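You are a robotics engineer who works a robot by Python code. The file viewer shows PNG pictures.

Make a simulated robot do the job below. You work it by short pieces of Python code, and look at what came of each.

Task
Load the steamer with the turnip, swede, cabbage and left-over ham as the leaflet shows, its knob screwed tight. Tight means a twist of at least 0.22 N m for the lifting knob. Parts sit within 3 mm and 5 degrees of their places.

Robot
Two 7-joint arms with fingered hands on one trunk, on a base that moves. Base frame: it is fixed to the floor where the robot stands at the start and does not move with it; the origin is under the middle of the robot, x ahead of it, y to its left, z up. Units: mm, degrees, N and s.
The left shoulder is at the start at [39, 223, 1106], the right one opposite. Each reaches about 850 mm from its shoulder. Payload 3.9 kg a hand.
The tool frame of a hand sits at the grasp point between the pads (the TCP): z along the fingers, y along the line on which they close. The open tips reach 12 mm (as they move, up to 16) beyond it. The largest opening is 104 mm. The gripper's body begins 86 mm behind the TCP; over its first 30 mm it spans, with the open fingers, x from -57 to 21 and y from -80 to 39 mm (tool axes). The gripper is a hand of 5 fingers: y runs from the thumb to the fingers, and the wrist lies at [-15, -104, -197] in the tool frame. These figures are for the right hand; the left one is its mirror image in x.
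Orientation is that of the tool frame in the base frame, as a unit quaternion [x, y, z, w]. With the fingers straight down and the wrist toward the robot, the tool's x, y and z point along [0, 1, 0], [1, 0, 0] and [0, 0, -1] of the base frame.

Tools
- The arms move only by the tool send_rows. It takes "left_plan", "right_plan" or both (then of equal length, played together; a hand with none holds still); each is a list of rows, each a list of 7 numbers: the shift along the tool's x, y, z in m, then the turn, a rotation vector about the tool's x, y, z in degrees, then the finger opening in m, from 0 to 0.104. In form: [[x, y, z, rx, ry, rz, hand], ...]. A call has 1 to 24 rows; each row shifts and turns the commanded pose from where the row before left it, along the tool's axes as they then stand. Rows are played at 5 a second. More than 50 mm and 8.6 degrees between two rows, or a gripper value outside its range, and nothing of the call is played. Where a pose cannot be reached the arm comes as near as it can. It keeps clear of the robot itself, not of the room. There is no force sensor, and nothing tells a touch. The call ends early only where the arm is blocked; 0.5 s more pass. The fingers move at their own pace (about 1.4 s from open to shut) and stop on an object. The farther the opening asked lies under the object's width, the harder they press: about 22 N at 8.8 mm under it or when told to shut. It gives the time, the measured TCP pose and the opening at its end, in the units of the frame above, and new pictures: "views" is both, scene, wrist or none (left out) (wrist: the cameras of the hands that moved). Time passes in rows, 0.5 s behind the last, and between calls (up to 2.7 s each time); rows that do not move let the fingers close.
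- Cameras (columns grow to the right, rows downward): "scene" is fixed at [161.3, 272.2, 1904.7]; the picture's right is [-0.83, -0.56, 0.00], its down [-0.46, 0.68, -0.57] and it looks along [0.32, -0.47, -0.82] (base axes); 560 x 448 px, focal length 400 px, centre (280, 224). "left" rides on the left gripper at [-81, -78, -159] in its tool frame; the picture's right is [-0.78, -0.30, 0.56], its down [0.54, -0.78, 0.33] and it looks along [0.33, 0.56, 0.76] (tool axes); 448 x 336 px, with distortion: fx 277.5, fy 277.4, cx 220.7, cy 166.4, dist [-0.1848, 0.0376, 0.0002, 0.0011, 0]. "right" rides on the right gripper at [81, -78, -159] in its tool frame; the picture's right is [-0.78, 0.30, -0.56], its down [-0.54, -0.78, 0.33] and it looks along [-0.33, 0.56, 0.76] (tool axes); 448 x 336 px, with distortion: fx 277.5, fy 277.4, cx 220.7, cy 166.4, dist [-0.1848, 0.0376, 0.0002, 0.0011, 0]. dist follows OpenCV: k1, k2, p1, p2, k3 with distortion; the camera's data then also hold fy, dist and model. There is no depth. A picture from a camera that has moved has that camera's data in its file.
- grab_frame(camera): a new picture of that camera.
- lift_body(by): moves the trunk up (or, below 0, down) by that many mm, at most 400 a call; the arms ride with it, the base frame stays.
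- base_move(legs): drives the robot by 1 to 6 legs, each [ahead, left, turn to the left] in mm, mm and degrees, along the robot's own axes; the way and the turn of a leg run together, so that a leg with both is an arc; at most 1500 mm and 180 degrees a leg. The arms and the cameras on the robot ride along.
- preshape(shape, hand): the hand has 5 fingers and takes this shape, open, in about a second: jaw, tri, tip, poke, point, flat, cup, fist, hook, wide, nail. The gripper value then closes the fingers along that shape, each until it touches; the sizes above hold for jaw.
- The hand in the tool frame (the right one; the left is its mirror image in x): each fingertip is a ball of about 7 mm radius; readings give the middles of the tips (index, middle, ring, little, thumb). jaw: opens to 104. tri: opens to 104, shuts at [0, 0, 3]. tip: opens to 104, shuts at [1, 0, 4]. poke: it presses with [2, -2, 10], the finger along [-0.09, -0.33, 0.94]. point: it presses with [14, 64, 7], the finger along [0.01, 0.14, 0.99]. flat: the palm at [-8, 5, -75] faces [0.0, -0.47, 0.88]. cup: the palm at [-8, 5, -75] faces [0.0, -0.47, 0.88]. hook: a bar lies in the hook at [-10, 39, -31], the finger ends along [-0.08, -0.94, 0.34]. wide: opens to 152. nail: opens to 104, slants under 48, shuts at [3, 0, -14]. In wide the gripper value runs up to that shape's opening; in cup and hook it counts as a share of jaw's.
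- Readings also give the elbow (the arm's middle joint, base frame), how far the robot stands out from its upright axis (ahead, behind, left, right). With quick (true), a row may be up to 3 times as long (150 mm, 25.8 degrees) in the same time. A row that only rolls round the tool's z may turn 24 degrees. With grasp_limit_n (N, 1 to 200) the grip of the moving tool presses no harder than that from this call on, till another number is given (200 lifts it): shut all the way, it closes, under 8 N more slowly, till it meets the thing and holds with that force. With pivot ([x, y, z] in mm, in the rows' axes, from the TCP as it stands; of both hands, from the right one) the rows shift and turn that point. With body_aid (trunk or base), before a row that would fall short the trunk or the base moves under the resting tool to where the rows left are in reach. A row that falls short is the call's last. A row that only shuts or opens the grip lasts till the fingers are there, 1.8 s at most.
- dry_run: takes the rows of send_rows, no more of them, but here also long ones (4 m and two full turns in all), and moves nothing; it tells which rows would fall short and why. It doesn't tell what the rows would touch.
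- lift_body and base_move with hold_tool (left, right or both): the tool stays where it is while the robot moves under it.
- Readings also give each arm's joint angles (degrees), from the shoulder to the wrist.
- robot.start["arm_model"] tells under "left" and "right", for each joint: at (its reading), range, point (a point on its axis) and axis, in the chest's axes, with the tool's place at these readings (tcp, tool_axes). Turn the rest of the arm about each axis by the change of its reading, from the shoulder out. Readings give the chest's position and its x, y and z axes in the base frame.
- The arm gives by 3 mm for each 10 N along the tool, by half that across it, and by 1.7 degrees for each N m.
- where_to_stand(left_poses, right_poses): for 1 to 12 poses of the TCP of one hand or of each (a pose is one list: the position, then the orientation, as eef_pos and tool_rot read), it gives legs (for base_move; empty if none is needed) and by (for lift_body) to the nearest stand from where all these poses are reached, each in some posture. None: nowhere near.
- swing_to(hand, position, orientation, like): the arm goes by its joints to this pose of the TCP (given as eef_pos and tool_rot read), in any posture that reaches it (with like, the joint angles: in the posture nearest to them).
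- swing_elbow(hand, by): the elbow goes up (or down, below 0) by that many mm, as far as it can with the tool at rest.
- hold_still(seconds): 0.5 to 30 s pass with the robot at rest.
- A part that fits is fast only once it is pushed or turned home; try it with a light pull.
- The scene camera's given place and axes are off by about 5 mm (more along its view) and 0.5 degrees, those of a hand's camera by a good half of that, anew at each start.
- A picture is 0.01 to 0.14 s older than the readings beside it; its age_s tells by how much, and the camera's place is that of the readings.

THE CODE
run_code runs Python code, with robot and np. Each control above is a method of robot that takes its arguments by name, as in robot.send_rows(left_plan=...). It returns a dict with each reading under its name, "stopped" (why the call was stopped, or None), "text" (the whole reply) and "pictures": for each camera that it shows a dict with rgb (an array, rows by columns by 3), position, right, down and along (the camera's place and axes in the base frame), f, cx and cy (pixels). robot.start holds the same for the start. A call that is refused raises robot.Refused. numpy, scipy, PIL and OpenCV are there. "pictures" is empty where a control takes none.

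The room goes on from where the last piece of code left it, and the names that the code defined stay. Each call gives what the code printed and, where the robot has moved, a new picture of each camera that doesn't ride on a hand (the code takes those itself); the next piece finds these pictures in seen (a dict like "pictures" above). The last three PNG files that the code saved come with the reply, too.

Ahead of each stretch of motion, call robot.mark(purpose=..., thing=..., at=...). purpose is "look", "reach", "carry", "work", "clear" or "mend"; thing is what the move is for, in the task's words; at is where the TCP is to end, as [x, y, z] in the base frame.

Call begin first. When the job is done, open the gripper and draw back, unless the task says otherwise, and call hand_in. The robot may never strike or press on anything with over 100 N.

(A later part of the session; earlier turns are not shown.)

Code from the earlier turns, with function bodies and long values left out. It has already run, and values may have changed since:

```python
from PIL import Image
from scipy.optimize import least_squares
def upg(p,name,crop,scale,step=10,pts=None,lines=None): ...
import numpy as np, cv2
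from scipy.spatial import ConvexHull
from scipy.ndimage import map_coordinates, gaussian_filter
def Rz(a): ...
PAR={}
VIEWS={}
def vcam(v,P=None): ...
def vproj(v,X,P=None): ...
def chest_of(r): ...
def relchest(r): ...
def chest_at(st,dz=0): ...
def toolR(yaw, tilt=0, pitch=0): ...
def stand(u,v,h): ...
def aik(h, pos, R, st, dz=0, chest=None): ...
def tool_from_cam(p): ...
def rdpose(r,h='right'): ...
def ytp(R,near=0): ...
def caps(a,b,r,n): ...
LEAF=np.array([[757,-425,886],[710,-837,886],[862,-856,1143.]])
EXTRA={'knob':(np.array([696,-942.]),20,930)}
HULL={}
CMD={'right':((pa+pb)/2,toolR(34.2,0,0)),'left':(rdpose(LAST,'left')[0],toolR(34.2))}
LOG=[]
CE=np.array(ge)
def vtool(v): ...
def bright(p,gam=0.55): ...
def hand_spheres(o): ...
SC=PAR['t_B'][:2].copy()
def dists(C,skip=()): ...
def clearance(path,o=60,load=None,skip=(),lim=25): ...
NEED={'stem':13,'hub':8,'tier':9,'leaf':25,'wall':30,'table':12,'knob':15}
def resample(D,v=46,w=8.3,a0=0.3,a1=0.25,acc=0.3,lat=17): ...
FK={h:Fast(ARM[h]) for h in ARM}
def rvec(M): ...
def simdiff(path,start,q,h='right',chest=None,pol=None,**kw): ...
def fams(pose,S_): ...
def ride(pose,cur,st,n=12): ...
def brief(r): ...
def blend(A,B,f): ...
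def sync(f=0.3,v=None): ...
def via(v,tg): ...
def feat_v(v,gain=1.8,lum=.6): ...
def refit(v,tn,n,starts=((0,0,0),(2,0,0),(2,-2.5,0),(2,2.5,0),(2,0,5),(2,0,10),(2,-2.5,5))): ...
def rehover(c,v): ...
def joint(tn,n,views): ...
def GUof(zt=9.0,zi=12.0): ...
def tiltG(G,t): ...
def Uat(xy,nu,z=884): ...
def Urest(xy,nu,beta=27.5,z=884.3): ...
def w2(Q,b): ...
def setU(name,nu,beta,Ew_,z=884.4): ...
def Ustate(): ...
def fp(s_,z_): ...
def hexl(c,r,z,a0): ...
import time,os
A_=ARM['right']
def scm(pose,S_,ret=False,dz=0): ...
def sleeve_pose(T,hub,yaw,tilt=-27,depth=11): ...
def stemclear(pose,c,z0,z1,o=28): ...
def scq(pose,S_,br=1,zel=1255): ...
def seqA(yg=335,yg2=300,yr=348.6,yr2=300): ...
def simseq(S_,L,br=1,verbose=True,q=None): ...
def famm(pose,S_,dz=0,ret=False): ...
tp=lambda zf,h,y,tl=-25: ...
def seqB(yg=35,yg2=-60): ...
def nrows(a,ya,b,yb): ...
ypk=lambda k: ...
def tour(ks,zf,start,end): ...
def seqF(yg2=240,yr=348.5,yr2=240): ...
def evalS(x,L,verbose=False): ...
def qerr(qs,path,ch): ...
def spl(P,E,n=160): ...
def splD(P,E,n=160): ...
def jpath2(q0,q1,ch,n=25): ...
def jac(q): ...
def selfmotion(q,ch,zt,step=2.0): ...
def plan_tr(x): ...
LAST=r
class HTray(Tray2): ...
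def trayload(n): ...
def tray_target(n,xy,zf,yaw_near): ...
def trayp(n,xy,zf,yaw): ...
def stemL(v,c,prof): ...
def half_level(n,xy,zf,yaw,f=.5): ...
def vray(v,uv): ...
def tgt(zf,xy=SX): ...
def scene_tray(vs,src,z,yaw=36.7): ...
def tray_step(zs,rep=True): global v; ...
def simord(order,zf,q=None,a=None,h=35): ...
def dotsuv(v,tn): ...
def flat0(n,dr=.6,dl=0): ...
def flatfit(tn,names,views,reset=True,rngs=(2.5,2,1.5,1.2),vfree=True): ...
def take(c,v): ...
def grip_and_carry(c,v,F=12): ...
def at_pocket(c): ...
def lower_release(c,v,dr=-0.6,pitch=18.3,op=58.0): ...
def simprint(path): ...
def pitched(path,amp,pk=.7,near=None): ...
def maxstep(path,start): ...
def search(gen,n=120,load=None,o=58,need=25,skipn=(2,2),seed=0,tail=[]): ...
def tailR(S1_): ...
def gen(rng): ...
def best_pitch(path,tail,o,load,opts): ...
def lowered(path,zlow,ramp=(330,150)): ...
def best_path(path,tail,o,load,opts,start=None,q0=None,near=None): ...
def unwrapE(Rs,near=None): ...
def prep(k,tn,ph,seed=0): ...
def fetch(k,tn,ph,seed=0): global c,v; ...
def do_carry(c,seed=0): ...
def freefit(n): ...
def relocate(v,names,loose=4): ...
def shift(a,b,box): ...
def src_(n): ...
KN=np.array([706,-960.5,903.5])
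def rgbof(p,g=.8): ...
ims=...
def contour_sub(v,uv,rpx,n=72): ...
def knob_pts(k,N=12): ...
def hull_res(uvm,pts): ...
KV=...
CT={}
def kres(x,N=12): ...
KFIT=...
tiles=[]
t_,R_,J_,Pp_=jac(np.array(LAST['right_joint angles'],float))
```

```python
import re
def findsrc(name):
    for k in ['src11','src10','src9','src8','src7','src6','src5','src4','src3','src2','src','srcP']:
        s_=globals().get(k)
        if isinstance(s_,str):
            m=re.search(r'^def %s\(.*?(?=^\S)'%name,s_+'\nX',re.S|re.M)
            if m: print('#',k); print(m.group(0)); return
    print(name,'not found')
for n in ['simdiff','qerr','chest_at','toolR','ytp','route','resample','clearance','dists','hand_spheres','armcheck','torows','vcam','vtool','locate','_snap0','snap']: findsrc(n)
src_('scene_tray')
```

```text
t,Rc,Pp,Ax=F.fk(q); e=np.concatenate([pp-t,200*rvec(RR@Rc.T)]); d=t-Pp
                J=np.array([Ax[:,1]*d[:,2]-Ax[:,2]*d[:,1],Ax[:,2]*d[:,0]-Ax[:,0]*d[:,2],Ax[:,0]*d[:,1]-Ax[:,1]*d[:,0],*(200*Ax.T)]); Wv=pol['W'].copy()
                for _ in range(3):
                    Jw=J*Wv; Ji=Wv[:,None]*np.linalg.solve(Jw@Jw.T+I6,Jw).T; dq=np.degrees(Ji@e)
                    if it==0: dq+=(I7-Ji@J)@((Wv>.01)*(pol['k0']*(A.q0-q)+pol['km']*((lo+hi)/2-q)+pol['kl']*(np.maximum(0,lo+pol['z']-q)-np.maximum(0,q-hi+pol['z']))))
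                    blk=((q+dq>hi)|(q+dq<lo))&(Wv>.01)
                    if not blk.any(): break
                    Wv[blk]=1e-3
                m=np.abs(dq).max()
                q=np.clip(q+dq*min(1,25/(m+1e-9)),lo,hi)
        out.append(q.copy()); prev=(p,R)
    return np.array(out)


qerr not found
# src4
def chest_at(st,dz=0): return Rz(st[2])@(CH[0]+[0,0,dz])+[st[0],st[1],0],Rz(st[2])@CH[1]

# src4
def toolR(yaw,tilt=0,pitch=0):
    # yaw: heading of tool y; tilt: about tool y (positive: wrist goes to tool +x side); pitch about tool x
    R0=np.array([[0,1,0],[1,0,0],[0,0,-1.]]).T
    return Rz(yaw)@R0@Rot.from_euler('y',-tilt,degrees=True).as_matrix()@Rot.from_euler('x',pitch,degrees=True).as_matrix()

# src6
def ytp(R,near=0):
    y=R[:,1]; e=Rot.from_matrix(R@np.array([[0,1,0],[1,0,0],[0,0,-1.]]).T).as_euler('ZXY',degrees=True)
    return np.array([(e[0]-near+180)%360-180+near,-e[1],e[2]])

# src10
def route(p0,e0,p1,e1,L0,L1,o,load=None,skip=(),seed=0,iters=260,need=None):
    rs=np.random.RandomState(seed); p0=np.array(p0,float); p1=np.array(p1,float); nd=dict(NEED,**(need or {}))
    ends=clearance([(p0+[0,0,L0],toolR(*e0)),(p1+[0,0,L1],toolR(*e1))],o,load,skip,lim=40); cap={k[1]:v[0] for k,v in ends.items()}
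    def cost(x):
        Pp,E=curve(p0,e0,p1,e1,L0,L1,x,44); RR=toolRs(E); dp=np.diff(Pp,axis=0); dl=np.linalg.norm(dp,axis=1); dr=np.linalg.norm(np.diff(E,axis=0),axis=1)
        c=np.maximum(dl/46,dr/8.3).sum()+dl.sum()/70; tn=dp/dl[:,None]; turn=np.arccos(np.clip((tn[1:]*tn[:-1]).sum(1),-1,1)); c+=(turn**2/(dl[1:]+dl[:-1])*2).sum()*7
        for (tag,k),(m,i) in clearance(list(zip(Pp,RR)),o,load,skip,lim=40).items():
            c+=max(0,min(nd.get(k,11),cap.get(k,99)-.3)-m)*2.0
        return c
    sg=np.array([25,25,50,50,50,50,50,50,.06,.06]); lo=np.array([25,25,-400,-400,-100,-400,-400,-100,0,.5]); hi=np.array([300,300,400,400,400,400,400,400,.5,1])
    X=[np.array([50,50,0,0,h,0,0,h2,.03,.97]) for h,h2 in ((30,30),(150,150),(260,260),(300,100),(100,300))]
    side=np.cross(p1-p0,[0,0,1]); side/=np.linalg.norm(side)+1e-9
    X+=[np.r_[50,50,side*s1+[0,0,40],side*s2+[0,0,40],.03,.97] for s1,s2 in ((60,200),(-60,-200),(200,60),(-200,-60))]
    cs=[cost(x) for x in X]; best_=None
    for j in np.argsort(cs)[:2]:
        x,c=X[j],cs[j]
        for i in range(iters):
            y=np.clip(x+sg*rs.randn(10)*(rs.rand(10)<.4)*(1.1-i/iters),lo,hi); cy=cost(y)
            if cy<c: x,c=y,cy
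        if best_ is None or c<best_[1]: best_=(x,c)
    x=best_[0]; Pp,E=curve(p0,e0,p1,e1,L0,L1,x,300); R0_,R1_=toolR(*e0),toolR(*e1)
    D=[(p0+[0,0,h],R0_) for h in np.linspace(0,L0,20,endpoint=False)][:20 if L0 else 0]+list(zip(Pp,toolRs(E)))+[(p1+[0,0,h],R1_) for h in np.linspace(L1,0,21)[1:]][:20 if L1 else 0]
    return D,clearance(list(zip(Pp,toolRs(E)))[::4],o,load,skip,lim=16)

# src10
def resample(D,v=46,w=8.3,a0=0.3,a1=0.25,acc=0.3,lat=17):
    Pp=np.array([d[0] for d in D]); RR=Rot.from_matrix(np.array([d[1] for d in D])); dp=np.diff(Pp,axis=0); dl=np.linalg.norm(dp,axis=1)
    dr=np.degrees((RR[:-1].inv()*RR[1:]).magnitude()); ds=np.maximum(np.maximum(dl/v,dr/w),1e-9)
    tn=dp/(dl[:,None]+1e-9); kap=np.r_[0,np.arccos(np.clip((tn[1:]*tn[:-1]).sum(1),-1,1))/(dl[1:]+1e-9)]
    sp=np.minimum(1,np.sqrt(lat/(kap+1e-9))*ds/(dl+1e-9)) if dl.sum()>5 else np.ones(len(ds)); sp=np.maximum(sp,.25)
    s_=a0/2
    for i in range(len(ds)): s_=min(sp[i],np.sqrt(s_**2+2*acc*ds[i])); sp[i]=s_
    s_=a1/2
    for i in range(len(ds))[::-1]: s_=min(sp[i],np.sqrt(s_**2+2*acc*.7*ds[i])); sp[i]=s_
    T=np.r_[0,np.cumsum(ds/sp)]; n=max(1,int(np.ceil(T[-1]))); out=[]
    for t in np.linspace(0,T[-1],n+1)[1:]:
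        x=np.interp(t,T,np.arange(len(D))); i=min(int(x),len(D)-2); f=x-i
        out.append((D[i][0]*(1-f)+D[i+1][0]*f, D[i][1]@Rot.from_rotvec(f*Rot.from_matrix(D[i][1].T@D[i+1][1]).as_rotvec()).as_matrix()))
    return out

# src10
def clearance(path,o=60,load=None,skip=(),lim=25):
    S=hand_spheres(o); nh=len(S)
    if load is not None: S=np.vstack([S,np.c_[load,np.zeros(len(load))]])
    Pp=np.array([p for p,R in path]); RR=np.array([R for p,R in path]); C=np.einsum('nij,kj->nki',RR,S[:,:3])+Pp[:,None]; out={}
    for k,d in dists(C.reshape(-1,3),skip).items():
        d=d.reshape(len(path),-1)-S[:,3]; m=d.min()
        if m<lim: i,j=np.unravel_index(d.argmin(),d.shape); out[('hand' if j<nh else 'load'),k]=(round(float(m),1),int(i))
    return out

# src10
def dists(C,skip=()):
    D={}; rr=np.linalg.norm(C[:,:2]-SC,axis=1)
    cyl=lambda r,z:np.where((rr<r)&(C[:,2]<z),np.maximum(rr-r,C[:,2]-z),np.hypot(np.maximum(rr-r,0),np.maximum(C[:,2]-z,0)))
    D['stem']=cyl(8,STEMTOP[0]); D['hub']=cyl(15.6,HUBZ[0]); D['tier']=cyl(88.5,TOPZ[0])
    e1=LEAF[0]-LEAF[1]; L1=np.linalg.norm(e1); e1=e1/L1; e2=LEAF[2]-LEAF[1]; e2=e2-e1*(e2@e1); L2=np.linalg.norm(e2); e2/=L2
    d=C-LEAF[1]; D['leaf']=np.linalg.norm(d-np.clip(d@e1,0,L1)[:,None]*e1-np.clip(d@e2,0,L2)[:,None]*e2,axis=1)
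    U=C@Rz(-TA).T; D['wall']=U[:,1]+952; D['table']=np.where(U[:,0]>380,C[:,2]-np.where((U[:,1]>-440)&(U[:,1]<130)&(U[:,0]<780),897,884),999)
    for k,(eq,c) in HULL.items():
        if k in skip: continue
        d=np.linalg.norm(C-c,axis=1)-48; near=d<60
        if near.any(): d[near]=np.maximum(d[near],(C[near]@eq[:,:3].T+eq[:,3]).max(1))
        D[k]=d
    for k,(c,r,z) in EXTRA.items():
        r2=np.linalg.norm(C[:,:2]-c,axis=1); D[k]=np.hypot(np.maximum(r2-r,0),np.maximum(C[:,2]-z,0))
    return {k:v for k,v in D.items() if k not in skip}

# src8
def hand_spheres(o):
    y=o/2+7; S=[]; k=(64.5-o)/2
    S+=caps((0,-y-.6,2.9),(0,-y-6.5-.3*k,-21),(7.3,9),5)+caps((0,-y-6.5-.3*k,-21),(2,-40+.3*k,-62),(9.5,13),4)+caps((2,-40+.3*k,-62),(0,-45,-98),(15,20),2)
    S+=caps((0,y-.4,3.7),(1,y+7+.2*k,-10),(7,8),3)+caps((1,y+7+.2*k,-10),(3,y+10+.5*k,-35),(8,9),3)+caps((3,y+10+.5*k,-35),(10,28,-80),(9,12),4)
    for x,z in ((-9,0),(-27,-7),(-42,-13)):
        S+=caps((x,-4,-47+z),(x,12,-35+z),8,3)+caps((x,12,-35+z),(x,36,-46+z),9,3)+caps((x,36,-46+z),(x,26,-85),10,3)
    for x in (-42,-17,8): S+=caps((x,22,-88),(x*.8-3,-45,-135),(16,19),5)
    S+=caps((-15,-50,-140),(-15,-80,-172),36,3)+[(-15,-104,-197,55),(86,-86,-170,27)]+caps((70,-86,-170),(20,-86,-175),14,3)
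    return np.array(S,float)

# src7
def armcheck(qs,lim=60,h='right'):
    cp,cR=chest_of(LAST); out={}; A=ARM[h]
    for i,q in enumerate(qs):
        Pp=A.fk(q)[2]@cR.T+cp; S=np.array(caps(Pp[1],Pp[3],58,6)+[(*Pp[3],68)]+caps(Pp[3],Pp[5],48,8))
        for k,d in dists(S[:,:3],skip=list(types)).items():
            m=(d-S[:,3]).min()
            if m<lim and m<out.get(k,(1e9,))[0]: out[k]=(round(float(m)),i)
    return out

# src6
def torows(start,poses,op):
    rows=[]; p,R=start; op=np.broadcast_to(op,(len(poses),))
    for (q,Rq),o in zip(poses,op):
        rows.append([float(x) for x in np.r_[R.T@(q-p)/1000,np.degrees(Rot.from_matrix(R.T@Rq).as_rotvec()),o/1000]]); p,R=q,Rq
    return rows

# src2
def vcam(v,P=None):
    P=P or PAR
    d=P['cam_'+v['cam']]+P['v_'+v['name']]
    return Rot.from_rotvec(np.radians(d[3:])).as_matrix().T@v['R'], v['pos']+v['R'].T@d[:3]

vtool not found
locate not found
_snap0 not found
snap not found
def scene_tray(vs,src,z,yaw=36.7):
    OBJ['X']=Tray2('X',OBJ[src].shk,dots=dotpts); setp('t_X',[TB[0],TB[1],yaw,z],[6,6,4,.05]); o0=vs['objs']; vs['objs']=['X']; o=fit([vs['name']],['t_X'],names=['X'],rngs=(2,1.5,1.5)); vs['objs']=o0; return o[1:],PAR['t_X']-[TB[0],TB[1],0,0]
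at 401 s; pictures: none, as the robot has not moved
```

```python
print(VIEWS['R124'].keys(), VIEWS['R124']['p'].keys(), PAR['cam_right'] if 'cam_right' in PAR else [k for k in PAR if k.startswith('cam')])
lp_=np.array([r_['right_eef_pos'] for c_,r_ in LOG])
rows=[]
for i in range(61,125):
    k_='R%d'%i
    if k_ not in VIEWS: continue
    v_=VIEWS[k_]; tc_=tool_from_cam(v_['p']); vt=vtool(v_)
    if np.linalg.norm(vt[0][:2]-SC)>130 or not np.abs(PAR['v_'+k_]).any(): continue
    j=np.linalg.norm(lp_-tc_[0],axis=1).argmin(); cm,r_=LOG[j]; rd_=rdpose(r_)
    rows.append((ytp(vt[1],180)[0],k_,vt[0].round(),(vt[0]-tc_[0]).round(1),(rd_[0]-tc_[0]).round(1),(tc_[0]-cm[0]).round(1),np.degrees(rvec(vt[1]@tc_[1].T)).round(1),np.degrees(rvec(tc_[1]@cm[1].T)).round(1),np.round(r_['right_joint angles'])))
for r_ in sorted(rows,key=lambda x:x[0]): print('%3d'%r_[0],r_[1],r_[2][2],'true-cam',r_[3],'rd-cam',r_[4],'cam-cmd',r_[5],'rot',r_[6],r_[7])
```

```text
dict_keys(['name', 'p', 'cam', 'objs', 'mask', 'F', 'R', 'pos', 'tool', 'k', 'rd', 'blobs']) dict_keys(['position', 'right', 'down', 'along', 'f', 'cx', 'cy', 'fy', 'dist', 'model', 'age_s', 'rgb']) [ 1.6 -2.3 -4.8 -0.1 -0.  -0. ]
  5 R124 1078.0 true-cam [-1.6  2.5 -1.8] rd-cam [-0.4 -0.2  0.5] cam-cmd [-0.8 -0.5 -1.6] rot [-0.9  0.2  0.2] [-0.  -0.1 -0. ]
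  6 R123 1057.0 true-cam [-1.1  2.3 -3.1] rd-cam [ 0.9  1.1 -0.2] cam-cmd [-2.8 -2.2 -0.6] rot [-0.8  0.2  0.2] [-0.   0.1 -0. ]
  6 R88 1023.0 true-cam [-2.1  2.1 -1.2] rd-cam [ 0.3 -0.   1. ] cam-cmd [ 1.4 -0.8 -0.2] rot [-0.5  0.2 -0.3] [ 0.   0.2 -0. ]
  6 R87 997.0 true-cam [-3.   1.4 -0.8] rd-cam [-0.1 -0.9  0.6] cam-cmd [ 0.1 -1.4 -1.1] rot [-0.6  0.3 -0.2] [ 0.2 -0.1  0.2]
 65 R120 1079.0 true-cam [-4.6  0.2 -2.2] rd-cam [-1.5 -1.7 -0.2] cam-cmd [0.9 0.6 0.1] rot [-0.7 -0.6  0. ] [ 0.2 -0.2 -0.1]
 65 R84 1021.0 true-cam [-2.   0.8 -0.6] rd-cam [ 2.  -0.1  0.1] cam-cmd [ 1.   1.1 -0.6] rot [-0.4 -0.  -0.3] [ 0.  -0.2  0.1]
 65 R83 996.0 true-cam [-0.2  0.4 -0.6] rd-cam [-0.1 -0.2  1.6] cam-cmd [-1.6  1.7 -0.9] rot [ 0.   0.2 -0.3] [ 0.1 -0.3  0.1]
 65 R119 1059.0 true-cam [-1.5 -0.5 -4.9] rd-cam [-0.2 -0.9 -0.7] cam-cmd [-0.9 -1.2  2.7] rot [-0.3  0.5 -0. ] [ 0.2 -0.1 -0. ]
125 R116 1078.0 true-cam [-0.4  0.3 -2.2] rd-cam [ 1.8 -1.5  1. ] cam-cmd [-1.   0.3 -0.9] rot [ 0.3 -0.2  0.1] [ 0.2  0.1 -0.2]
126 R115 1055.0 true-cam [ 0.9  0.1 -2.7] rd-cam [ 2.1 -1.5  1.2] cam-cmd [-3.5  1.3 -1.8] rot [-1.5  0.5  0.2] [ 0.3 -0.  -0.1]
126 R92 1019.0 true-cam [-0.9  0.1 -1.6] rd-cam [ 1.8  1.  -0.5] cam-cmd [ 0.5 -1.4 -0.9] rot [ 0.1 -0.   0.2] [-0.  -0.2 -0. ]
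127 R91 993.0 true-cam [-1.1 -0.5 -0.7] rd-cam [ 2.1 -1.   0.2] cam-cmd [-1.1 -1.1 -1.3] rot [ 0.  -0.9  0.1] [-0.1  0.  -0.1]
184 R112 1079.0 true-cam [ 0.1  1.6 -1.7] rd-cam [ 0.1 -2.4  1. ] cam-cmd [-2.3  1.6 -0.7] rot [-1.4  0.9 -0.4] [ 0.3 -0.2 -0.1]
184 R111 1055.0 true-cam [ 0.7  0.8 -1.9] rd-cam [ 2.2 -1.7  0.7] cam-cmd [-2.  -0.3 -2.8] rot [-1.2  0.4 -0.1] [-0.   0.1 -0.2]
186 R80 1026.0 true-cam [ 0.1  1.4 -0.6] rd-cam [ 0.9 -1.8  0.4] cam-cmd [-0.3  2.2 -0.3] rot [-0.5  0.2 -0.6] [ 0.1 -0.1  0.1]
186 R79 998.0 true-cam [ 1.4  1.9 -3.2] rd-cam [ 3.  -1.8  0.4] cam-cmd [ 0.4 -0.4 -0.2] rot [-0.3 -0.2 -0.3] [-0.1  0.   0. ]
245 R108 1079.0 true-cam [-0.3  2.6 -0.5] rd-cam [ 1.6 -0.4  0.1] cam-cmd [-0.4  1.   1.2] rot [-1.2  0.9 -0.1] [ 0.2 -0.1  0.1]
245 R107 1057.0 true-cam [-0.5  1.7 -3.8] rd-cam [ 2.4 -0.4 -0.1] cam-cmd [-2.2  0.9  1.5] rot [ 0.2 -0.3 -0.3] [0.  0.1 0.2]
246 R75 998.0 true-cam [-1.3  2.9 -0.9] rd-cam [1.1 0.  1.9] cam-cmd [-1.5 -2.7 -1.1] rot [-0.1 -0.3 -0.4] [0.  0.  0.2]
248 R76 1020.0 true-cam [-0.5  2.5 -0.9] rd-cam [ 2.3 -0.8 -0.6] cam-cmd [ 0.8  0.3 -2.6] rot [-0.6  0.2 -0.3] [ 0.3 -0.  -0. ]
305 R104 1077.0 true-cam [-3.   2.6 -1.7] rd-cam [-0.3 -0.  -1.9] cam-cmd [ 0.5 -0.2  1. ] rot [-0.8 -0.4 -0.4] [0.2 0.  0. ]
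305 R103 1057.0 true-cam [-2.   2.  -1.2] rd-cam [ 0.  -0.5  1.2] cam-cmd [-0.4  1.4 -0.6] rot [-0.2  0.1  0.1] [-0.2  0.3 -0. ]
306 R72 1022.0 true-cam [-3.4  2.2 -0.5] rd-cam [-0.6 -0.1 -0.3] cam-cmd [-0.4 -0.8 -0.1] rot [-0.4 -0.1 -0.4] [0.1 0.2 0.3]
307 R71 993.0 true-cam [-0.9  3.8 -2.1] rd-cam [0.8 2.5 0.1] cam-cmd [-0.1 -2.2 -1.1] rot [-0.   0.4  0. ] [-0.2  0.   0.1]
at 401 s; pictures: none, as the robot has not moved
```

```python
CH=relchest(LAST); STEM=np.array([566.7,-779.6]); KP=np.array([703,-949,910.5]); ZS=1100
def marg(qs): 
    m=np.minimum(qs-A_.rg[:,0],A_.rg[:,1]-qs); m[:,3]=np.minimum(m[:,3],qs[:,3]-12); return m
def stroke_sim(q,ch,y0,y1,pitch=0,step=12):
    ys=np.arange(y0,y1+np.sign(y1-y0)*.1,step*np.sign(y1-y0))[1:]; P_=[(np.r_[STEM,ZS],toolR(y,0,pitch)) for y in ys]
    qs=simdiff(P_,(np.r_[STEM,ZS],toolR(y0,0,pitch)),q,chest=ch); return ys,qs
def span(q,ch,ym,mm=7):
    out=[]
    for y1 in (ym+204,ym-204):
        ys,qs=stroke_sim(q,ch,ym,y1); m=marg(qs).min(1); dq=np.abs(np.diff(np.vstack([q,qs]),axis=0)).max(1); bad=np.nonzero((m<mm)|(dq>24))[0]; n=bad[0] if len(bad) else len(ys)
        out.append((ys[n-1] if n else ym, qs[n-1] if n else q, dq[:n].max() if n else 0))
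    return out
t0=time.time(); RS=[]
for v_ in (-200,-300,-400,-500):
  for h_ in (45,20,0):
    S_=stand(130,v_,h_); ch=chest_at(S_,0); ym=150
    Q,E,Wd,D=aik('right',np.r_[STEM,ZS],toolR(ym),S_)
    if not len(Q): print(v_,h_,'none'); continue
    m=marg(Q).min(1); k=(Q[:,5]>0)&(m>7)&(Q[:,1]>60)
    kk=fams((KP,toolR(-50)),S_)
    print(v_,h_,'knob:',kk)
    if not k.any(): continue
    idx=np.nonzero(k)[0]; idx=idx[np.argsort(E[idx,2])]; 
    for i in idx[np.unique(np.linspace(0,len(idx)-1,3).astype(int))]:
        o=span(Q[i],ch,ym); print('    ',Q[i].round(),E[i].round(),'range',o[0][0],o[1][0],'dq %.0f %.0f'%(o[0][2],o[1][2]))
print(time.time()-t0)
```

```text
-200 45 knob: none D=638
     [156.  64.  98.  42.   3. 108. -23.] [ 482. -586. 1364.] range 246.0 150 dq 9 0
     [160.  65.  99.  42.  -1. 108. -21.] [ 476. -592. 1366.] range 222.0 150 dq 9 0
     [-16. 115. -80.  42.  -5. 108. -19.] [ 470. -597. 1367.] range 234.0 150 dq 9 0
-200 20 none
-200 0 none
-300 45 knob: 30 47 95 57 -26 -64 -14 z1071 m50 | 68 54 115 57 119 45 141 z1178 m30 | 20 101 -90 57 110 -16 55 z1297 m45 | 20 101 -90 57 -69 16 -124 z1297 m45
     [-58. 136. -85.  68.  35. 104. -38.] [ 539. -552. 1367.] range 162.0 138.0 dq 10 10
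     [-39. 134. -77.  68.  17.  98. -25.] [ 504. -590. 1414.] range 174.0 30.0 dq 8 9
     [-16. 129. -69.  68.  -5.  96.  -7.] [ 453. -651. 1435.] range 198.0 42.0 dq 8 8
-300 20 knob: 76 67 -104 41 76 -40 53 z1213 m39 | 76 67 -104 41 -103 40 -126 z1213 m39 | 38 52 0 41 20 -60 30 z1107 m39 | 80 30 113 41 89 35 165 z1200 m6
     [-50. 132.  -1.  50. -21. 108.  12.] [ 389. -721. 1376.] range 342.0 18.0 dq 20 10
     [-51. 136.  -9.  50. -14. 107.   8.] [ 397. -705. 1383.] range 174.0 30.0 dq 9 10
     [-52. 140. -18.  50.  -6. 106.   4.] [ 407. -688. 1388.] range 150 54.0 dq 0 10
-300 0 none
-400 45 knob: 51 31 96 77 -41 -62 -23 z1082 m50 | 79 37 112 77 121 42 135 z1199 m34 | 40 105 -90 77 64 -34 91 z1303 m41 | 40 105 -90 77 -115 34 -88 z1303 m41
     [ 37. 114. -55.  83. -44. 106.  42.] [ 370. -859. 1354.] range 150 66.0 dq 0 9
     [  6. 126. -52.  83. -25.  94.  25.] [ 394. -800. 1431.] range 294.0 78.0 dq 8 7
     [-21. 139. -59.  83.  -0.  89.   2.] [ 444. -702. 1468.] range 162.0 102.0 dq 7 7
-400 20 knob: 66 69 -82 61 52 -55 72 z1198 m59 | 79 68 -104 61 -120 51 -103 z1222 m42 | 42 21 42 61 -24 -70 13 z1041 m44 | 89 14 119 61 89 27 160 z1236 m11
     [-53. 125.  32.  64. -37. 107.  39.] [ 368. -843. 1355.] range 150 42.0 dq 0 18
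     [-48. 132.  15.  64. -26. 102.  31.] [ 375. -818. 1385.] range 354.0 30.0 dq 16 10
     [-47. 139.   1.  64. -15.  99.  24.] [ 384. -788. 1407.] range 150 42.0 dq 0 9
-400 0 none
-500 45 knob: 72 18 103 89 -54 -49 -31 z1154 m41 | 85 23 113 89 120 36 137 z1222 m33 | 58 102 -93 89 52 -53 100 z1276 m44 | 3 106 -54 89 -121 41 -67 z1328 m40
     [ 42. 104. -46.  91. -47. 105.  63.] [ 393. -951. 1309.] range 150 54.0 dq 0 10
     [  7. 120. -34.  91. -29.  91.  46.] [ 396. -906. 1408.] range 306.0 78.0 dq 10 8
     [-16. 139. -42.  91.  -4.  84.  21.] [ 421. -804. 1477.] range 162.0 126.0 dq 6 6
-500 20 knob: 70 63 -87 71 47 -65 86 z1198 m49 | 83 62 -107 71 -126 60 -89 z1226 m37 | 37 15 29 71 -23 -78 26 z1015 m36 | 41 11 37 71 149 75 -158 z1021 m13
     [-57. 132.  39.  69. -32. 100.  50.] [ 382. -908. 1361.] range 162.0 42.0 dq 9 17
     [-55. 134.  33.  69. -29.  98.  47.] [ 383. -900. 1373.] range 174.0 30.0 dq 9 12
     [-51. 139.  23.  69. -21.  96.  42.] [ 384. -881. 1394.] range 150 42.0 dq 0 10
-500 0 knob: 60 20 -36 41 11 -69 54 z1110 m39 | 82 26 -107 41 -116 55 -104 z1203 m39 | 56 7 2 41 -20 -68 39 z1087 m30 | 58 0 25 41 139 63 -149 z1094 m22
1.625363826751709
at 401 s; pictures: none, as the robot has not moved
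```

```python
EXTRA['knob']=(KP[:2].copy(),19,916)
for y in range(-150,61,15):
    print(y,clearance([(KP+[0,0,z],toolR(y)) for z in (0,30,60,120)],62,skip=('knob','table'),lim=60))
t0=time.time(); RS=[]
for v_ in (-250,-300,-350,-400,-450,-500):
  for h_ in (80,70,60,50,40,30,20,10):
    S_=stand(135,v_,h_); ch=chest_at(S_,0); ym=150
    Q,E,Wd,D=aik('right',np.r_[STEM,ZS],toolR(ym),S_)
    if not len(Q): continue
    if not len(aik('right',KP,toolR(-60),S_)[0]): continue
    m=marg(Q).min(1); k=(Q[:,5]>0)&(m>7)&(Q[:,1]>90)
    if not k.any(): continue
    idx=np.nonzero(k)[0]; idx=idx[np.argsort(Q[idx,2])]; b=None
    for i in idx[np.unique(np.linspace(0,len(idx)-1,7).astype(int))]:
        o=span(Q[i],ch,ym,6); r_=(o[0][0]-o[1][0],v_,h_,Q[i],E[i],o); RS.append(r_)
        if b is None or r_[0]>b[0]: b=r_
    o=b[5]; print(v_,h_,b[3].round(),b[4].round(),'range',o[0][0],o[1][0],'dq %.0f %.0f'%(o[0][2],o[1][2]),o[0][1].round())
print(time.time()-t0)
```

```text
-150 {('hand', 'leaf'): (3.5, 0), ('hand', 'wall'): (43.7, 0), ('hand', 'R306'): (44.7, 1)}
-135 {('hand', 'leaf'): (11.5, 0), ('hand', 'wall'): (39.8, 0), ('hand', 'R306'): (47.6, 1)}
-120 {('hand', 'leaf'): (30.4, 0), ('hand', 'wall'): (33.9, 0), ('hand', 'R306'): (41.9, 0)}
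-105 {('hand', 'tier'): (51.0, 0), ('hand', 'leaf'): (14.1, 0), ('hand', 'wall'): (31.1, 0), ('hand', 'R306'): (27.0, 0)}
-90 {('hand', 'tier'): (35.6, 0), ('hand', 'leaf'): (7.1, 0), ('hand', 'wall'): (31.7, 0), ('hand', 'R306'): (25.4, 1), ('hand', 'R246'): (59.3, 0)}
-75 {('hand', 'hub'): (58.0, 0), ('hand', 'tier'): (27.1, 0), ('hand', 'leaf'): (26.0, 0), ('hand', 'wall'): (29.8, 0), ('hand', 'R306'): (11.2, 1), ('hand', 'R246'): (36.2, 0)}
-60 {('hand', 'stem'): (53.6, 0), ('hand', 'hub'): (51.4, 0), ('hand', 'tier'): (24.6, 0), ('hand', 'leaf'): (52.2, 0), ('hand', 'wall'): (24.8, 0), ('hand', 'R306'): (15.0, 0), ('hand', 'R246'): (18.6, 0)}
-45 {('hand', 'stem'): (59.6, 0), ('hand', 'hub'): (57.1, 0), ('hand', 'tier'): (26.7, 0), ('hand', 'wall'): (23.4, 0), ('hand', 'R306'): (8.6, 1), ('hand', 'R246'): (10.4, 0)}
-30 {('hand', 'tier'): (29.6, 0), ('hand', 'wall'): (25.4, 0), ('hand', 'R306'): (21.1, 1), ('hand', 'R246'): (14.3, 0)}
-15 {('hand', 'hub'): (58.2, 0), ('hand', 'tier'): (23.0, 0), ('hand', 'wall'): (27.9, 0), ('hand', 'R306'): (14.2, 0), ('hand', 'R246'): (28.9, 0)}
0 {('hand', 'hub'): (56.7, 0), ('hand', 'tier'): (22.7, 0), ('hand', 'wall'): (7.0, 0), ('hand', 'R306'): (12.9, 0), ('hand', 'R246'): (18.9, 0)}
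15 {('hand', 'tier'): (27.8, 0), ('hand', 'wall'): (-18.4, 0), ('hand', 'R306'): (23.4, 0), ('hand', 'R246'): (21.0, 0)}
30 {('hand', 'tier'): (43.6, 0), ('hand', 'wall'): (-40.2, 0), ('hand', 'R306'): (36.7, 1), ('hand', 'R246'): (39.5, 1)}
45 {('hand', 'wall'): (-57.0, 0), ('hand', 'R306'): (50.2, 0), ('hand', 'R246'): (49.1, 0)}
60 {('hand', 'leaf'): (58.2, 0), ('hand', 'wall'): (-67.7, 0)}
-250 70 [  39.  128. -135.   50.  -14.  103.  -21.] [ 488. -591. 1391.] range 210.0 138.0 dq 8 9 [  22.  139. -116.   83.  -43.   69.  -54.]
-250 60 [   6.  121. -116.   57.    2.   99.  -26.] [ 509. -581. 1402.] range 222.0 -42.0 dq 8 9 [ -3. 139. -98.  92. -34.  56. -63.]
-250 50 [-29. 123. -92.  59.  15. 100. -30.] [ 519. -571. 1393.] range 210.0 -18.0 dq 9 9 [-31. 140. -82.  86. -11.  63. -67.]
-250 40 [  4. 117. -54.  58. -33. 107.   7.] [ 404. -693. 1385.] range 282.0 30.0 dq 8 9 [ 25. 140. -66. 113. -97.  57. -70.]
-250 30 [-30. 121. -25.  52. -26. 107.   5.] [ 405. -687. 1381.] range 330.0 18.0 dq 20 10 [  24.  138.  -63.  112.  -92.   25. -121.]
-300 80 [  47.  140. -138.   57.  -21.  101.  -16.] [ 475. -610. 1406.] range 162.0 138.0 dq 8 9 [  43.  140. -135.   62.  -26.   96.  -24.]
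-300 70 [ -11.  112. -138.   65.   30.  101.  -46.] [ 581. -536. 1366.] range 246.0 150 dq 10 0 [ -18.  140. -113.  108.   -7.   27. -103.]
-300 60 [  -1.  127. -106.   70.    1.   94.  -20.] [ 501. -603. 1434.] range 210.0 6.0 dq 7 8 [ -6. 140. -91.  94. -31.  65. -51.]
-300 50 [ 41. 123. -76.  70. -44. 108.  19.] [ 381. -746. 1376.] range 270.0 66.0 dq 9 8 [  48.  141.  -74.  118. -101.   81.  -60.]
-300 40 [ 14. 116. -50.  68. -39. 106.  20.] [ 381. -755. 1381.] range 306.0 42.0 dq 11 9 [  39.  140.  -68.  122. -107.   54.  -85.]
-300 30 [-22. 117. -15.  62. -35. 107.  20.] [ 380. -755. 1378.] range 342.0 18.0 dq 21 10 [  32.  134.  -61.  116.  -94.   30. -130.]
-300 20 [-49. 130.   2.  52. -25. 108.  15.] [ 386. -731. 1376.] range 342.0 6.0 dq 19 10 [  17.  124.  -38.  112.  -96.   35. -127.]
-350 80 [  29.  134. -140.   71.   -4.   93.  -21.] [ 509. -600. 1438.] range 198.0 150 dq 8 0 [  16.  140. -124.   90.  -27.   70.  -47.]
-350 70 [ -17.  121. -123.   76.   24.   95.  -40.] [ 572. -551. 1403.] range 222.0 114.0 dq 9 8 [ -24.  140. -105.  104.   -6.   48.  -79.]
-350 60 [ -36.  129. -100.   79.   26.   95.  -37.] [ 558. -558. 1408.] range 186.0 -18.0 dq 8 9 [-39. 138. -92.  90.  11.  76. -59.]
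-350 50 [ 26. 126. -71.  79. -33.  99.  20.] [ 391. -767. 1415.] range 270.0 78.0 dq 8 7 [ 35. 140. -66. 122. -95.  77. -51.]
-350 40 [ 13. 117. -44.  76. -37. 103.  29.] [ 376. -801. 1387.] range 318.0 42.0 dq 12 9 [  40.  139.  -65.  128. -110.   53.  -89.]
-350 30 [-22. 118. -11.  70. -33. 103.  28.] [ 376. -799. 1386.] range 354.0 30.0 dq 23 10 [  33.  132.  -57.  120.  -91.   29. -140.]
-350 20 [-46. 132.   5.  60. -24. 104.  22.] [ 380. -772. 1390.] range 354.0 18.0 dq 21 10 [  17.  121.  -33.  115.  -94.   35. -136.]
-400 80 [ -46.  105. -128.   81.   48.  107.  -60.] [ 623. -519. 1308.] range 258.0 150 dq 11 0 [ -28.  141. -116.  122.   30.   19. -142.]
-400 70 [ -28.  127. -113.   85.   27.   93.  -39.] [ 572. -555. 1415.] range 198.0 -42.0 dq 8 11 [ -32.  139. -100.  100.    7.   66.  -66.]
-400 60 [-38. 136. -94.  87.  26.  93. -33.] [ 548. -572. 1428.] range 162.0 6.0 dq 7 8 [-39. 139. -91.  89.  21.  88. -40.]
-400 50 [ 20. 128. -65.  86. -28.  94.  25.] [ 394. -800. 1431.] range 282.0 78.0 dq 8 7 [ 32. 141. -60. 129. -98.  75. -52.]
-400 40 [ 10. 117. -37.  82. -36. 100.  37.] [ 377. -846. 1388.] range 342.0 54.0 dq 15 9 [  42.  140.  -65.  131. -108.   41. -109.]
-400 30 [-25. 122.  -7.  75. -29.  99.  33.] [ 380. -832. 1400.] range 354.0 30.0 dq 19 9 [  29.  130.  -49.  125. -100.   34. -124.]
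-400 20 [-47. 132.  14.  65. -26. 101.  32.] [ 376. -821. 1388.] range 354.0 18.0 dq 16 10 [  17.  112.  -24.  120. -104.   49. -126.]
-450 80 [ -14.  126. -126.   89.   24.   90.  -36.] [ 569. -564. 1431.] range 210.0 114.0 dq 8 7 [ -21.  141. -108.  107.   -2.   57.  -67.]
-450 70 [ -32.  133. -105.   92.   27.   91.  -34.] [ 559. -570. 1433.] range 174.0 -6.0 dq 7 8 [-34. 139. -98.  97.  17.  80. -48.]
-450 60 [ 43. 133. -78.  93. -36.  96.  36.] [ 385. -851. 1408.] range 270.0 114.0 dq 9 7 [ 49. 140. -68. 130. -95.  94. -40.]
-450 50 [ 27. 124. -58.  91. -33.  95.  39.] [ 387. -867. 1407.] range 306.0 78.0 dq 11 8 [  43.  138.  -60.  137. -107.   75.  -65.]
-450 40 [  5. 116. -28.  86. -35.  97.  44.] [ 384. -888. 1387.] range 354.0 54.0 dq 17 9 [  41.  137.  -60.  133. -106.   38. -115.]
-450 30 [-30. 117.   9.  79. -34.  99.  46.] [ 381. -891. 1375.] range 354.0 30.0 dq 15 11 [  33.  120.  -42.  129. -108.   50. -115.]
-450 20 [-49. 134.  20.  69. -25.  99.  38.] [ 379. -859. 1390.] range 354.0 30.0 dq 18 10 [   2.  100.    0.  123. -111.   65. -120.]
-500 80 [ -29.  129. -116.   96.   31.   92.  -38.] [ 573. -559. 1423.] range 198.0 -6.0 dq 7 9 [ -34.  141. -103.  107.   12.   67.  -64.]
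-500 70 [-49. 138. -98.  98.  37.  95. -39.] [ 566. -554. 1406.] range 162.0 6.0 dq 7 9 [-49. 141. -96.  99.  32.  91. -46.]
-500 60 [ 42. 131. -72.  98. -34.  93.  44.] [ 392. -895. 1406.] range 282.0 114.0 dq 10 6 [ 49. 135. -62. 136. -97.  96. -41.]
-500 50 [ 13. 127. -49.  95. -25.  88.  40.] [ 402. -885. 1433.] range 294.0 90.0 dq 9 7 [ 26. 132. -42. 135. -97.  83. -46.]
-500 40 [ -3. 115. -17.  89. -34.  94.  52.] [ 395. -927. 1383.] range 354.0 54.0 dq 14 9 [  38.  131.  -50.  136. -110.   48. -105.]
-500 30 [-35. 122.  14.  81. -30.  95.  50.] [ 392. -919. 1384.] range 354.0 30.0 dq 21 11 [  28.  110.  -29.  131. -112.   63. -109.]
-500 20 [-54. 134.  32.  71. -28.  98.  48.] [ 385. -903. 1376.] range 198.0 30.0 dq 9 12 [-56. 141.  36.  75. -47. 107.  12.]
20.36744737625122
at 401 s; pictures: none, as the robot has not moved
```

```python
def armclear(qs,ch,lim=80):
    out={}; Sx=[]
    for q in qs:
        Pp=FK['right'].fk(q)[2]@ch[1].T+ch[0]; Sx.append(np.array(caps(Pp[1],Pp[3],58,5)+[(*Pp[3],68)]+caps(Pp[3],Pp[5],48,8)+[(*Pp[5],52)]))
    Sx=np.array(Sx); n=Sx.shape[1]; Sx=Sx.reshape(-1,4)
    for k,d in dists(Sx[:,:3],skip=[x for x in HULL if x[0]!='R']).items():
        d=d-Sx[:,3]
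        if d.min()<lim: out[k]=(round(float(d.min())),int(d.argmin()//n))
    return out
cur=LAST['robot x, y, heading']; ch0=chest_of(LAST); q00=np.array(LAST['right_joint angles'],float); PITCH=4.0
def tostand(pose,a,b):
    Rr=Rz(b[2]-a[2]); return (np.r_[b[:2],0]+Rr@(pose[0]-np.r_[a[:2],0]),Rr@pose[1])
def seq(x,verbose=False,pitch=PITCH):
    v_,h_,yp,mx,my,mz,mp,ix,iy,iz,yi,yh,dzE=x; S_=stand(135,v_,h_); ch=chest_at(S_,0); dh=S_[2]-cur[2]
    Ipost=(np.array([ix,iy,iz]),toolR(yi,0,pitch)); Ipre=tostand(Ipost,S_,cur); p0=CMD['right'][0]; e1=np.array([yi-dh,0,pitch])
    P1=resample(splD([p0,p0+[2,2,22],np.array([mx,my,mz]),Ipre[0]],[CE,CE+[4,0,0],np.array([(CE[0]+e1[0])/2,0,mp]),e1],200),v=48,w=8.4)
    qa=simdiff(P1,CMD['right'],q00,chest=ch0); ep=np.array([yp,0,pitch])
    P2=resample(splD([Ipost[0],KP+[0,0,90],KP+[0,0,45],KP],[np.array([yi,0,pitch]),ep,ep,ep],120),v=48,w=8.4); qb=simdiff(P2,Ipost,qa[-1],chest=ch)
    top=np.r_[STEM,1130]; eh=np.array([yh,0,pitch])
    P3=resample(splD([KP,KP+[0,0,90],KP*.7+top*.3+[0,0,140],top+[10,-12,8],np.r_[STEM,ZS]],[ep,ep,(ep+eh)/2,eh,eh],120),v=48,w=8.4); qc=simdiff(P3,P2[-1],qb[-1],chest=ch)
    ys=np.arange(yh-12,yh-241,-12); P4=[(np.r_[STEM,ZS],toolR(y,0,pitch)) for y in ys]; qd=simdiff(P4,P3[-1],qc[-1],chest=ch)
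    qs=np.vstack([qa,qb,qc,qd]); m=marg(qs); dq=np.abs(np.diff(np.vstack([q00,qs]),axis=0)).max(1); er=max(qerr(qa,P1,ch0),qerr(qb,P2,ch),qerr(qc,P3,ch),qerr(qd,P4,ch))
    c1=clearance(P1[3:],59,lim=40); c2=clearance(ride(Ipre,cur,S_,8)[1],59,lim=70); c3=clearance(P2,59,skip=('knob','table'),lim=30); a2=armclear(np.vstack([qb[::2],qb[-1:],qd[::3]]),ch)
    md=marg(qd).min(); dqd=dq[-len(qd):].max()
    cost=len(P1)+len(P2)+len(P3)+np.hypot(*(np.array(S_[:2])-cur[:2]))/40+sum(np.linalg.norm(np.diff([p[0] for p in P_],axis=0),axis=1).sum() for P_ in (P1,P2))/80
    cost+=3*max(0,10-m.min())+2*max(0,14-md)+2*max(0,dq.max()-14)+1.5*max(0,dqd-11)+5*min(er,20)
    cost+=sum(max(0,22-x_[0]) for x_ in c1.values())+sum(max(0,60-x_[0])*.5 for x_ in c2.values())+sum(max(0,24-x_[0]) for x_ in c3.values())+sum(max(0,50-x_[0])*.5 for x_ in a2.values())
    if verbose:
        print('cost %.1f'%cost,np.round(x).tolist(),'rows',len(P1),len(P2),len(P3),'err %.1f'%er,'margin',m.min(0).round(),'stroke margin %.0f dq %.0f all dq %.0f'%(md,dqd,dq.max())); print('  ',c1,c2,c3,a2); print('  ',qa[-1].round(),qb[-1].round(),qc[-1].round(),qd[9].round(),qd[-1].round())
        return dict(P1=P1,P2=P2,P3=P3,P4=P4,S=S_,Ipre=Ipre,Ipost=Ipost,qa=qa,qb=qb,qc=qc,qd=qd)
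    return cost
t0=time.time()
for v_,h_ in ((-350,40),(-400,40),(-400,33),(-450,40)):
  for yp in (245,300):
    seq([v_,h_,yp,560,-620,1110,18,660,-890,1130,yp,290,0],True)
print(time.time()-t0)
```

```text
cost 175.8 [-350, 40, 245, 560, -620, 1110, 18, 660, -890, 1130, 245, 290, 0] rows 32 8 12 err 0.0 margin [96. 11. 65. 13. 42.  0. 43.] stroke margin 0 dq 10 all dq 12
   {} {('hand', 'R306'): (54.0, 6)} {} {'stem': (34, 4), 'hub': (45, 4), 'tier': (56, 4), 'leaf': (50, 4), 'R306': (18, 3), 'R246': (25, 4), 'R186': (32, 4), 'R126': (49, 4), 'R66': (53, 4)}
   [  37.  102.  -37.   72. -110.  111.  -64.] [  30.   77.  -40.   37. -122.   85.  -72.] [  46.  128.  -59.  122. -103.   82.  -70.] [ 34. 110. -46.  83. -59. 112.  24.] [ 38. 136. -74. 100. -20.  49. 104.]
cost 204.4 [-350, 40, 300, 560, -620, 1110, 18, 660, -890, 1130, 300, 290, 0] rows 38 8 12 err 2.3 margin [76. 11. 60. -7. 58.  0. 43.] stroke margin 0 dq 11 all dq 14
   {} {('hand', 'R306'): (53.6, 7), ('hand', 'R66'): (62.9, 4)} {('hand', 'wall'): (21.0, 4), ('hand', 'R306'): (21.7, 5)} {'stem': (61, 4), 'hub': (64, 4), 'tier': (39, 4), 'wall': (75, 5), 'R306': (19, 3), 'R246': (26, 4), 'R186': (60, 4)}
   [  51.  119.  -59.   90. -104.   75. -106.] [  46.   98.  -87.   64. -104.   43. -102.] [  53.  125.  -61.  122. -106.   86.  -72.] [ 34. 110. -46.  83. -59. 112.  24.] [ 38. 136. -74. 100. -20.  49. 104.]
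cost 170.7 [-400, 40, 245, 560, -620, 1110, 18, 660, -890, 1130, 245, 290, 0] rows 32 8 12 err 0.1 margin [85.  9. 65. 13. 38.  0. 43.] stroke margin 1 dq 10 all dq 11
   {} {('hand', 'R306'): (56.4, 5), ('hand', 'R66'): (69.2, 3)} {} {'stem': (45, 4), 'hub': (51, 4), 'tier': (55, 4), 'leaf': (50, 4), 'wall': (51, 5), 'R306': (16, 3), 'R246': (16, 4), 'R186': (35, 4), 'R126': (67, 4), 'R66': (67, 4)}
   [  27.  101.  -25.   77. -108.  115.  -56.] [  22.   76.  -27.   48. -126.   92.  -64.] [  37.  124.  -48.  125. -101.   85.  -62.] [ 24. 109. -35.  88. -55. 109.  32.] [ 30. 138. -68. 108. -15.  41. 106.]
cost 219.4 [-400, 40, 300, 560, -620, 1110, 18, 660, -890, 1130, 300, 290, 0] rows 38 8 12 err 4.7 margin [77. 10. 65. -5. 52.  0. 43.] stroke margin 0 dq 11 all dq 14
   {} {('hand', 'R306'): (52.5, 6), ('hand', 'R66'): (62.6, 4)} {('hand', 'wall'): (21.0, 4), ('hand', 'R306'): (21.7, 5)} {'stem': (67, 4), 'hub': (69, 4), 'tier': (39, 4), 'wall': (31, 0), 'R306': (21, 3), 'R246': (28, 4), 'R186': (68, 4)}
   [  50.  116.  -54.   96. -107.   81.  -98.] [  44.   98.  -81.   73. -112.   49.  -92.] [  52.  118.  -55.  125. -105.   95.  -64.] [ 25. 109. -36.  88. -55. 109.  32.] [ 31. 137. -68. 108. -16.  42. 106.]
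cost 231.2 [-400, 33, 245, 560, -620, 1110, 18, 660, -890, 1130, 245, 290, 0] rows 33 8 12 err 100.4 margin [ 0.  1. 65. 10. 70.  1. 43.] stroke margin 1 dq 8 all dq 15
   {} {('hand', 'R306'): (53.4, 6)} {} {'R306': (68, 4)}
   [-21. 111.   9.  72. -93. 104. -54.] [-66. 119.   4.  46. -69.  65. -56.] [ -0. 140. -30. 122. -87.  59. -59.] [-24. 137. -26.  84. -23.  89.   7.] [ -6. 146. -57. 106.  30.  44.  71.]
cost 278.0 [-400, 33, 300, 560, -620, 1110, 18, 660, -890, 1130, 300, 290, 0] rows 39 8 12 err 5.4 margin [50. 18. 65. -2. 45.  0. 43.] stroke margin 0 dq 27 all dq 27
   {} {('hand', 'R306'): (53.6, 7)} {('hand', 'wall'): (21.0, 4), ('hand', 'R306'): (21.7, 5)} {'stem': (64, 4), 'hub': (66, 4), 'tier': (39, 4), 'wall': (17, 0), 'R306': (17, 3), 'R246': (22, 4), 'R186': (59, 4)}
   [  44.  102.  -39.   92. -113.   89. -100.] [  32.   87.  -56.   69. -119.   58.  -97.] [  46.  104.  -42.  122. -109.  103.  -65.] [-13. 104.   6.  84. -57. 112.  34.] [ 26. 129. -55. 106. -26.  42. 117.]
cost 147.6 [-450, 40, 245, 560, -620, 1110, 18, 660, -890, 1130, 245, 290, 0] rows 32 8 12 err 0.1 margin [ 1.  6. 65. 12. 61.  0. 43.] stroke margin 6 dq 10 all dq 21
   {} {('hand', 'R306'): (53.6, 5), ('hand', 'R66'): (69.1, 4)} {} {'tier': (72, 4), 'leaf': (50, 4), 'wall': (33, 5), 'R306': (37, 4), 'R246': (70, 4)}
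   [   6.  103.   -8.   81. -100.  114.  -47.] [-65. 110.  12.  56. -77.  71. -52.] [ 21. 124. -33. 127. -96.  85. -53.] [  3. 116. -23.  91. -45.  99.  33.] [ 18. 141. -61. 114.  -3.  34. 101.]
cost 378.3 [-450, 40, 300, 560, -620, 1110, 18, 660, -890, 1130, 300, 290, 0] rows 38 8 12 err 292.7 margin [ 0.  9. 56. -9. 87.  0. 31.] stroke margin 0 dq 28 all dq 50
   {} {('hand', 'R306'): (53.6, 7), ('hand', 'R66'): (61.1, 5)} {('hand', 'wall'): (21.0, 4), ('hand', 'R306'): (21.7, 5)} {'wall': (26, 4)}
   [ -46.  121.   -4.   27.  -50.   90. -138.] [ -66.  110.   10.   27.  -60.   58. -125.] [ -65.  127.   25.   28.  -66.  113. -113.] [-66. 138. -24.  30.  -4. 115.  -6.] [-66. 136. -70.  32.  67. 115.  90.]
1.7409086227416992
at 401 s; pictures: none, as the robot has not moved
```

```python
def opt(f,x0,sg,lo,hi,T,seed=0):
    rs=np.random.RandomState(seed); x=np.array(x0,float); c_=f(x); t0=time.time()
    while time.time()-t0<T:
        y=np.clip(x+sg*rs.randn(len(x))*(rs.rand(len(x))<.35)*(1.15-(time.time()-t0)/T),lo,hi)
        try: cy=f(y)
        except Exception: continue
        if cy<c_: x,c_=y,cy
    return x,c_
sg=np.array([30,4,12,30,30,20,6,25,25,15,12,10,0.]); lo=np.array([-560,15,235,400,-760,1020,0,560,-930,1080,200,240,0]); hi=np.array([-230,65,345,720,-400,1220,35,740,-760,1230,345,345,0])
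XS=[]
for x0 in ([-400,40,245,560,-620,1110,18,660,-890,1130,245,290,0],[-380,38,300,560,-620,1110,18,660,-870,1130,280,300,0]):
    x,c_=opt(seq,x0,sg,lo,hi,50); XS.append(x); seq(x,True)
```

```text
cost 101.8 [-353.0, 45.0, 254.0, 620.0, -623.0, 1064.0, 20.0, 644.0, -902.0, 1162.0, 239.0, 298.0, 0.0] rows 30 8 12 err 0.0 margin [95.  7. 65. 12. 60.  8. 43.] stroke margin 7 dq 11 all dq 11
   {} {('hand', 'R306'): (62.4, 4), ('hand', 'R66'): (67.6, 1)} {('hand', 'leaf'): (28.8, 7), ('hand', 'wall'): (29.4, 4)} {'stem': (59, 4), 'hub': (69, 4), 'tier': (62, 4), 'leaf': (61, 4), 'R306': (22, 4), 'R246': (50, 4), 'R186': (69, 4), 'R66': (73, 4)}
   [ 36. 117. -49.  72. -95. 105. -61.] [ 33.  92. -74.  49. -94.  68. -71.] [  51.  138.  -68.  125. -104.   73.  -78.] [ 36. 119. -57.  88. -57. 107.  14.] [ 40. 140. -82.  98. -15.  54.  92.]
cost 112.0 [-322.0, 43.0, 292.0, 649.0, -603.0, 1081.0, 22.0, 662.0, -904.0, 1153.0, 248.0, 294.0, 0.0] rows 32 11 12 err 0.0 margin [90.  8. 58.  9. 62.  9. 43.] stroke margin 9 dq 11 all dq 11
   {} {('hand', 'R306'): (66.8, 4)} {('hand', 'wall'): (23.5, 7), ('hand', 'R306'): (23.5, 8)} {'stem': (55, 5), 'hub': (61, 5), 'tier': (39, 5), 'R306': (26, 5), 'R246': (32, 5), 'R186': (62, 5), 'R66': (75, 5)}
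   [ 29. 114. -44.  66. -97.  98. -72.] [  40.   99.  -89.   58.  -94.   41. -100.] [  46.  137.  -67.  121. -102.   70.  -78.] [ 30. 118. -55.  82. -56. 106.  11.] [ 35. 138. -81.  94. -10.  54.  89.]
at 401 s; pictures: none, as the robot has not moved
```

```python
ps=robot.grab_frame(camera='scene')['pictures']['scene']
vs=dict(VIEWS['S21']); 
Pp=FK['right'].fk(np.array(LAST['right_joint angles']))[2]@ch0[1].T+ch0[0]
tp_=rdpose(LAST); HS=hand_spheres(59); HW=np.c_[HS[:,:3]@tp_[1].T+tp_[0],HS[:,3]]
AS=np.array(caps(Pp[1],Pp[3],58,3)+[(*Pp[3],68)]+caps(Pp[3],Pp[5],48,4)+[(*Pp[5],52)]+[tuple(x) for x in HW if x[3]>25])
R_,o_=vcam(vs)[:2]; L_=[]; a=np.linspace(0,2*np.pi,40)
for s_ in AS:
    d_=s_[:3]-o_; d_/=np.linalg.norm(d_); e1=np.cross(d_,[0,0,1]); e1/=np.linalg.norm(e1); e2=np.cross(d_,e1)
    L_.append(vproj(vs,s_[:3]+s_[3]*(np.cos(a)[:,None]*e1+np.sin(a)[:,None]*e2)))
upg(bright(ps,.7),'k.png',(310,0,460,130),7,lines=L_)
upg(bright(ps,.7),'k2.png',(310,0,460,130),7)
```

```text
at 401 s; pictures: k.png, k2.png
```

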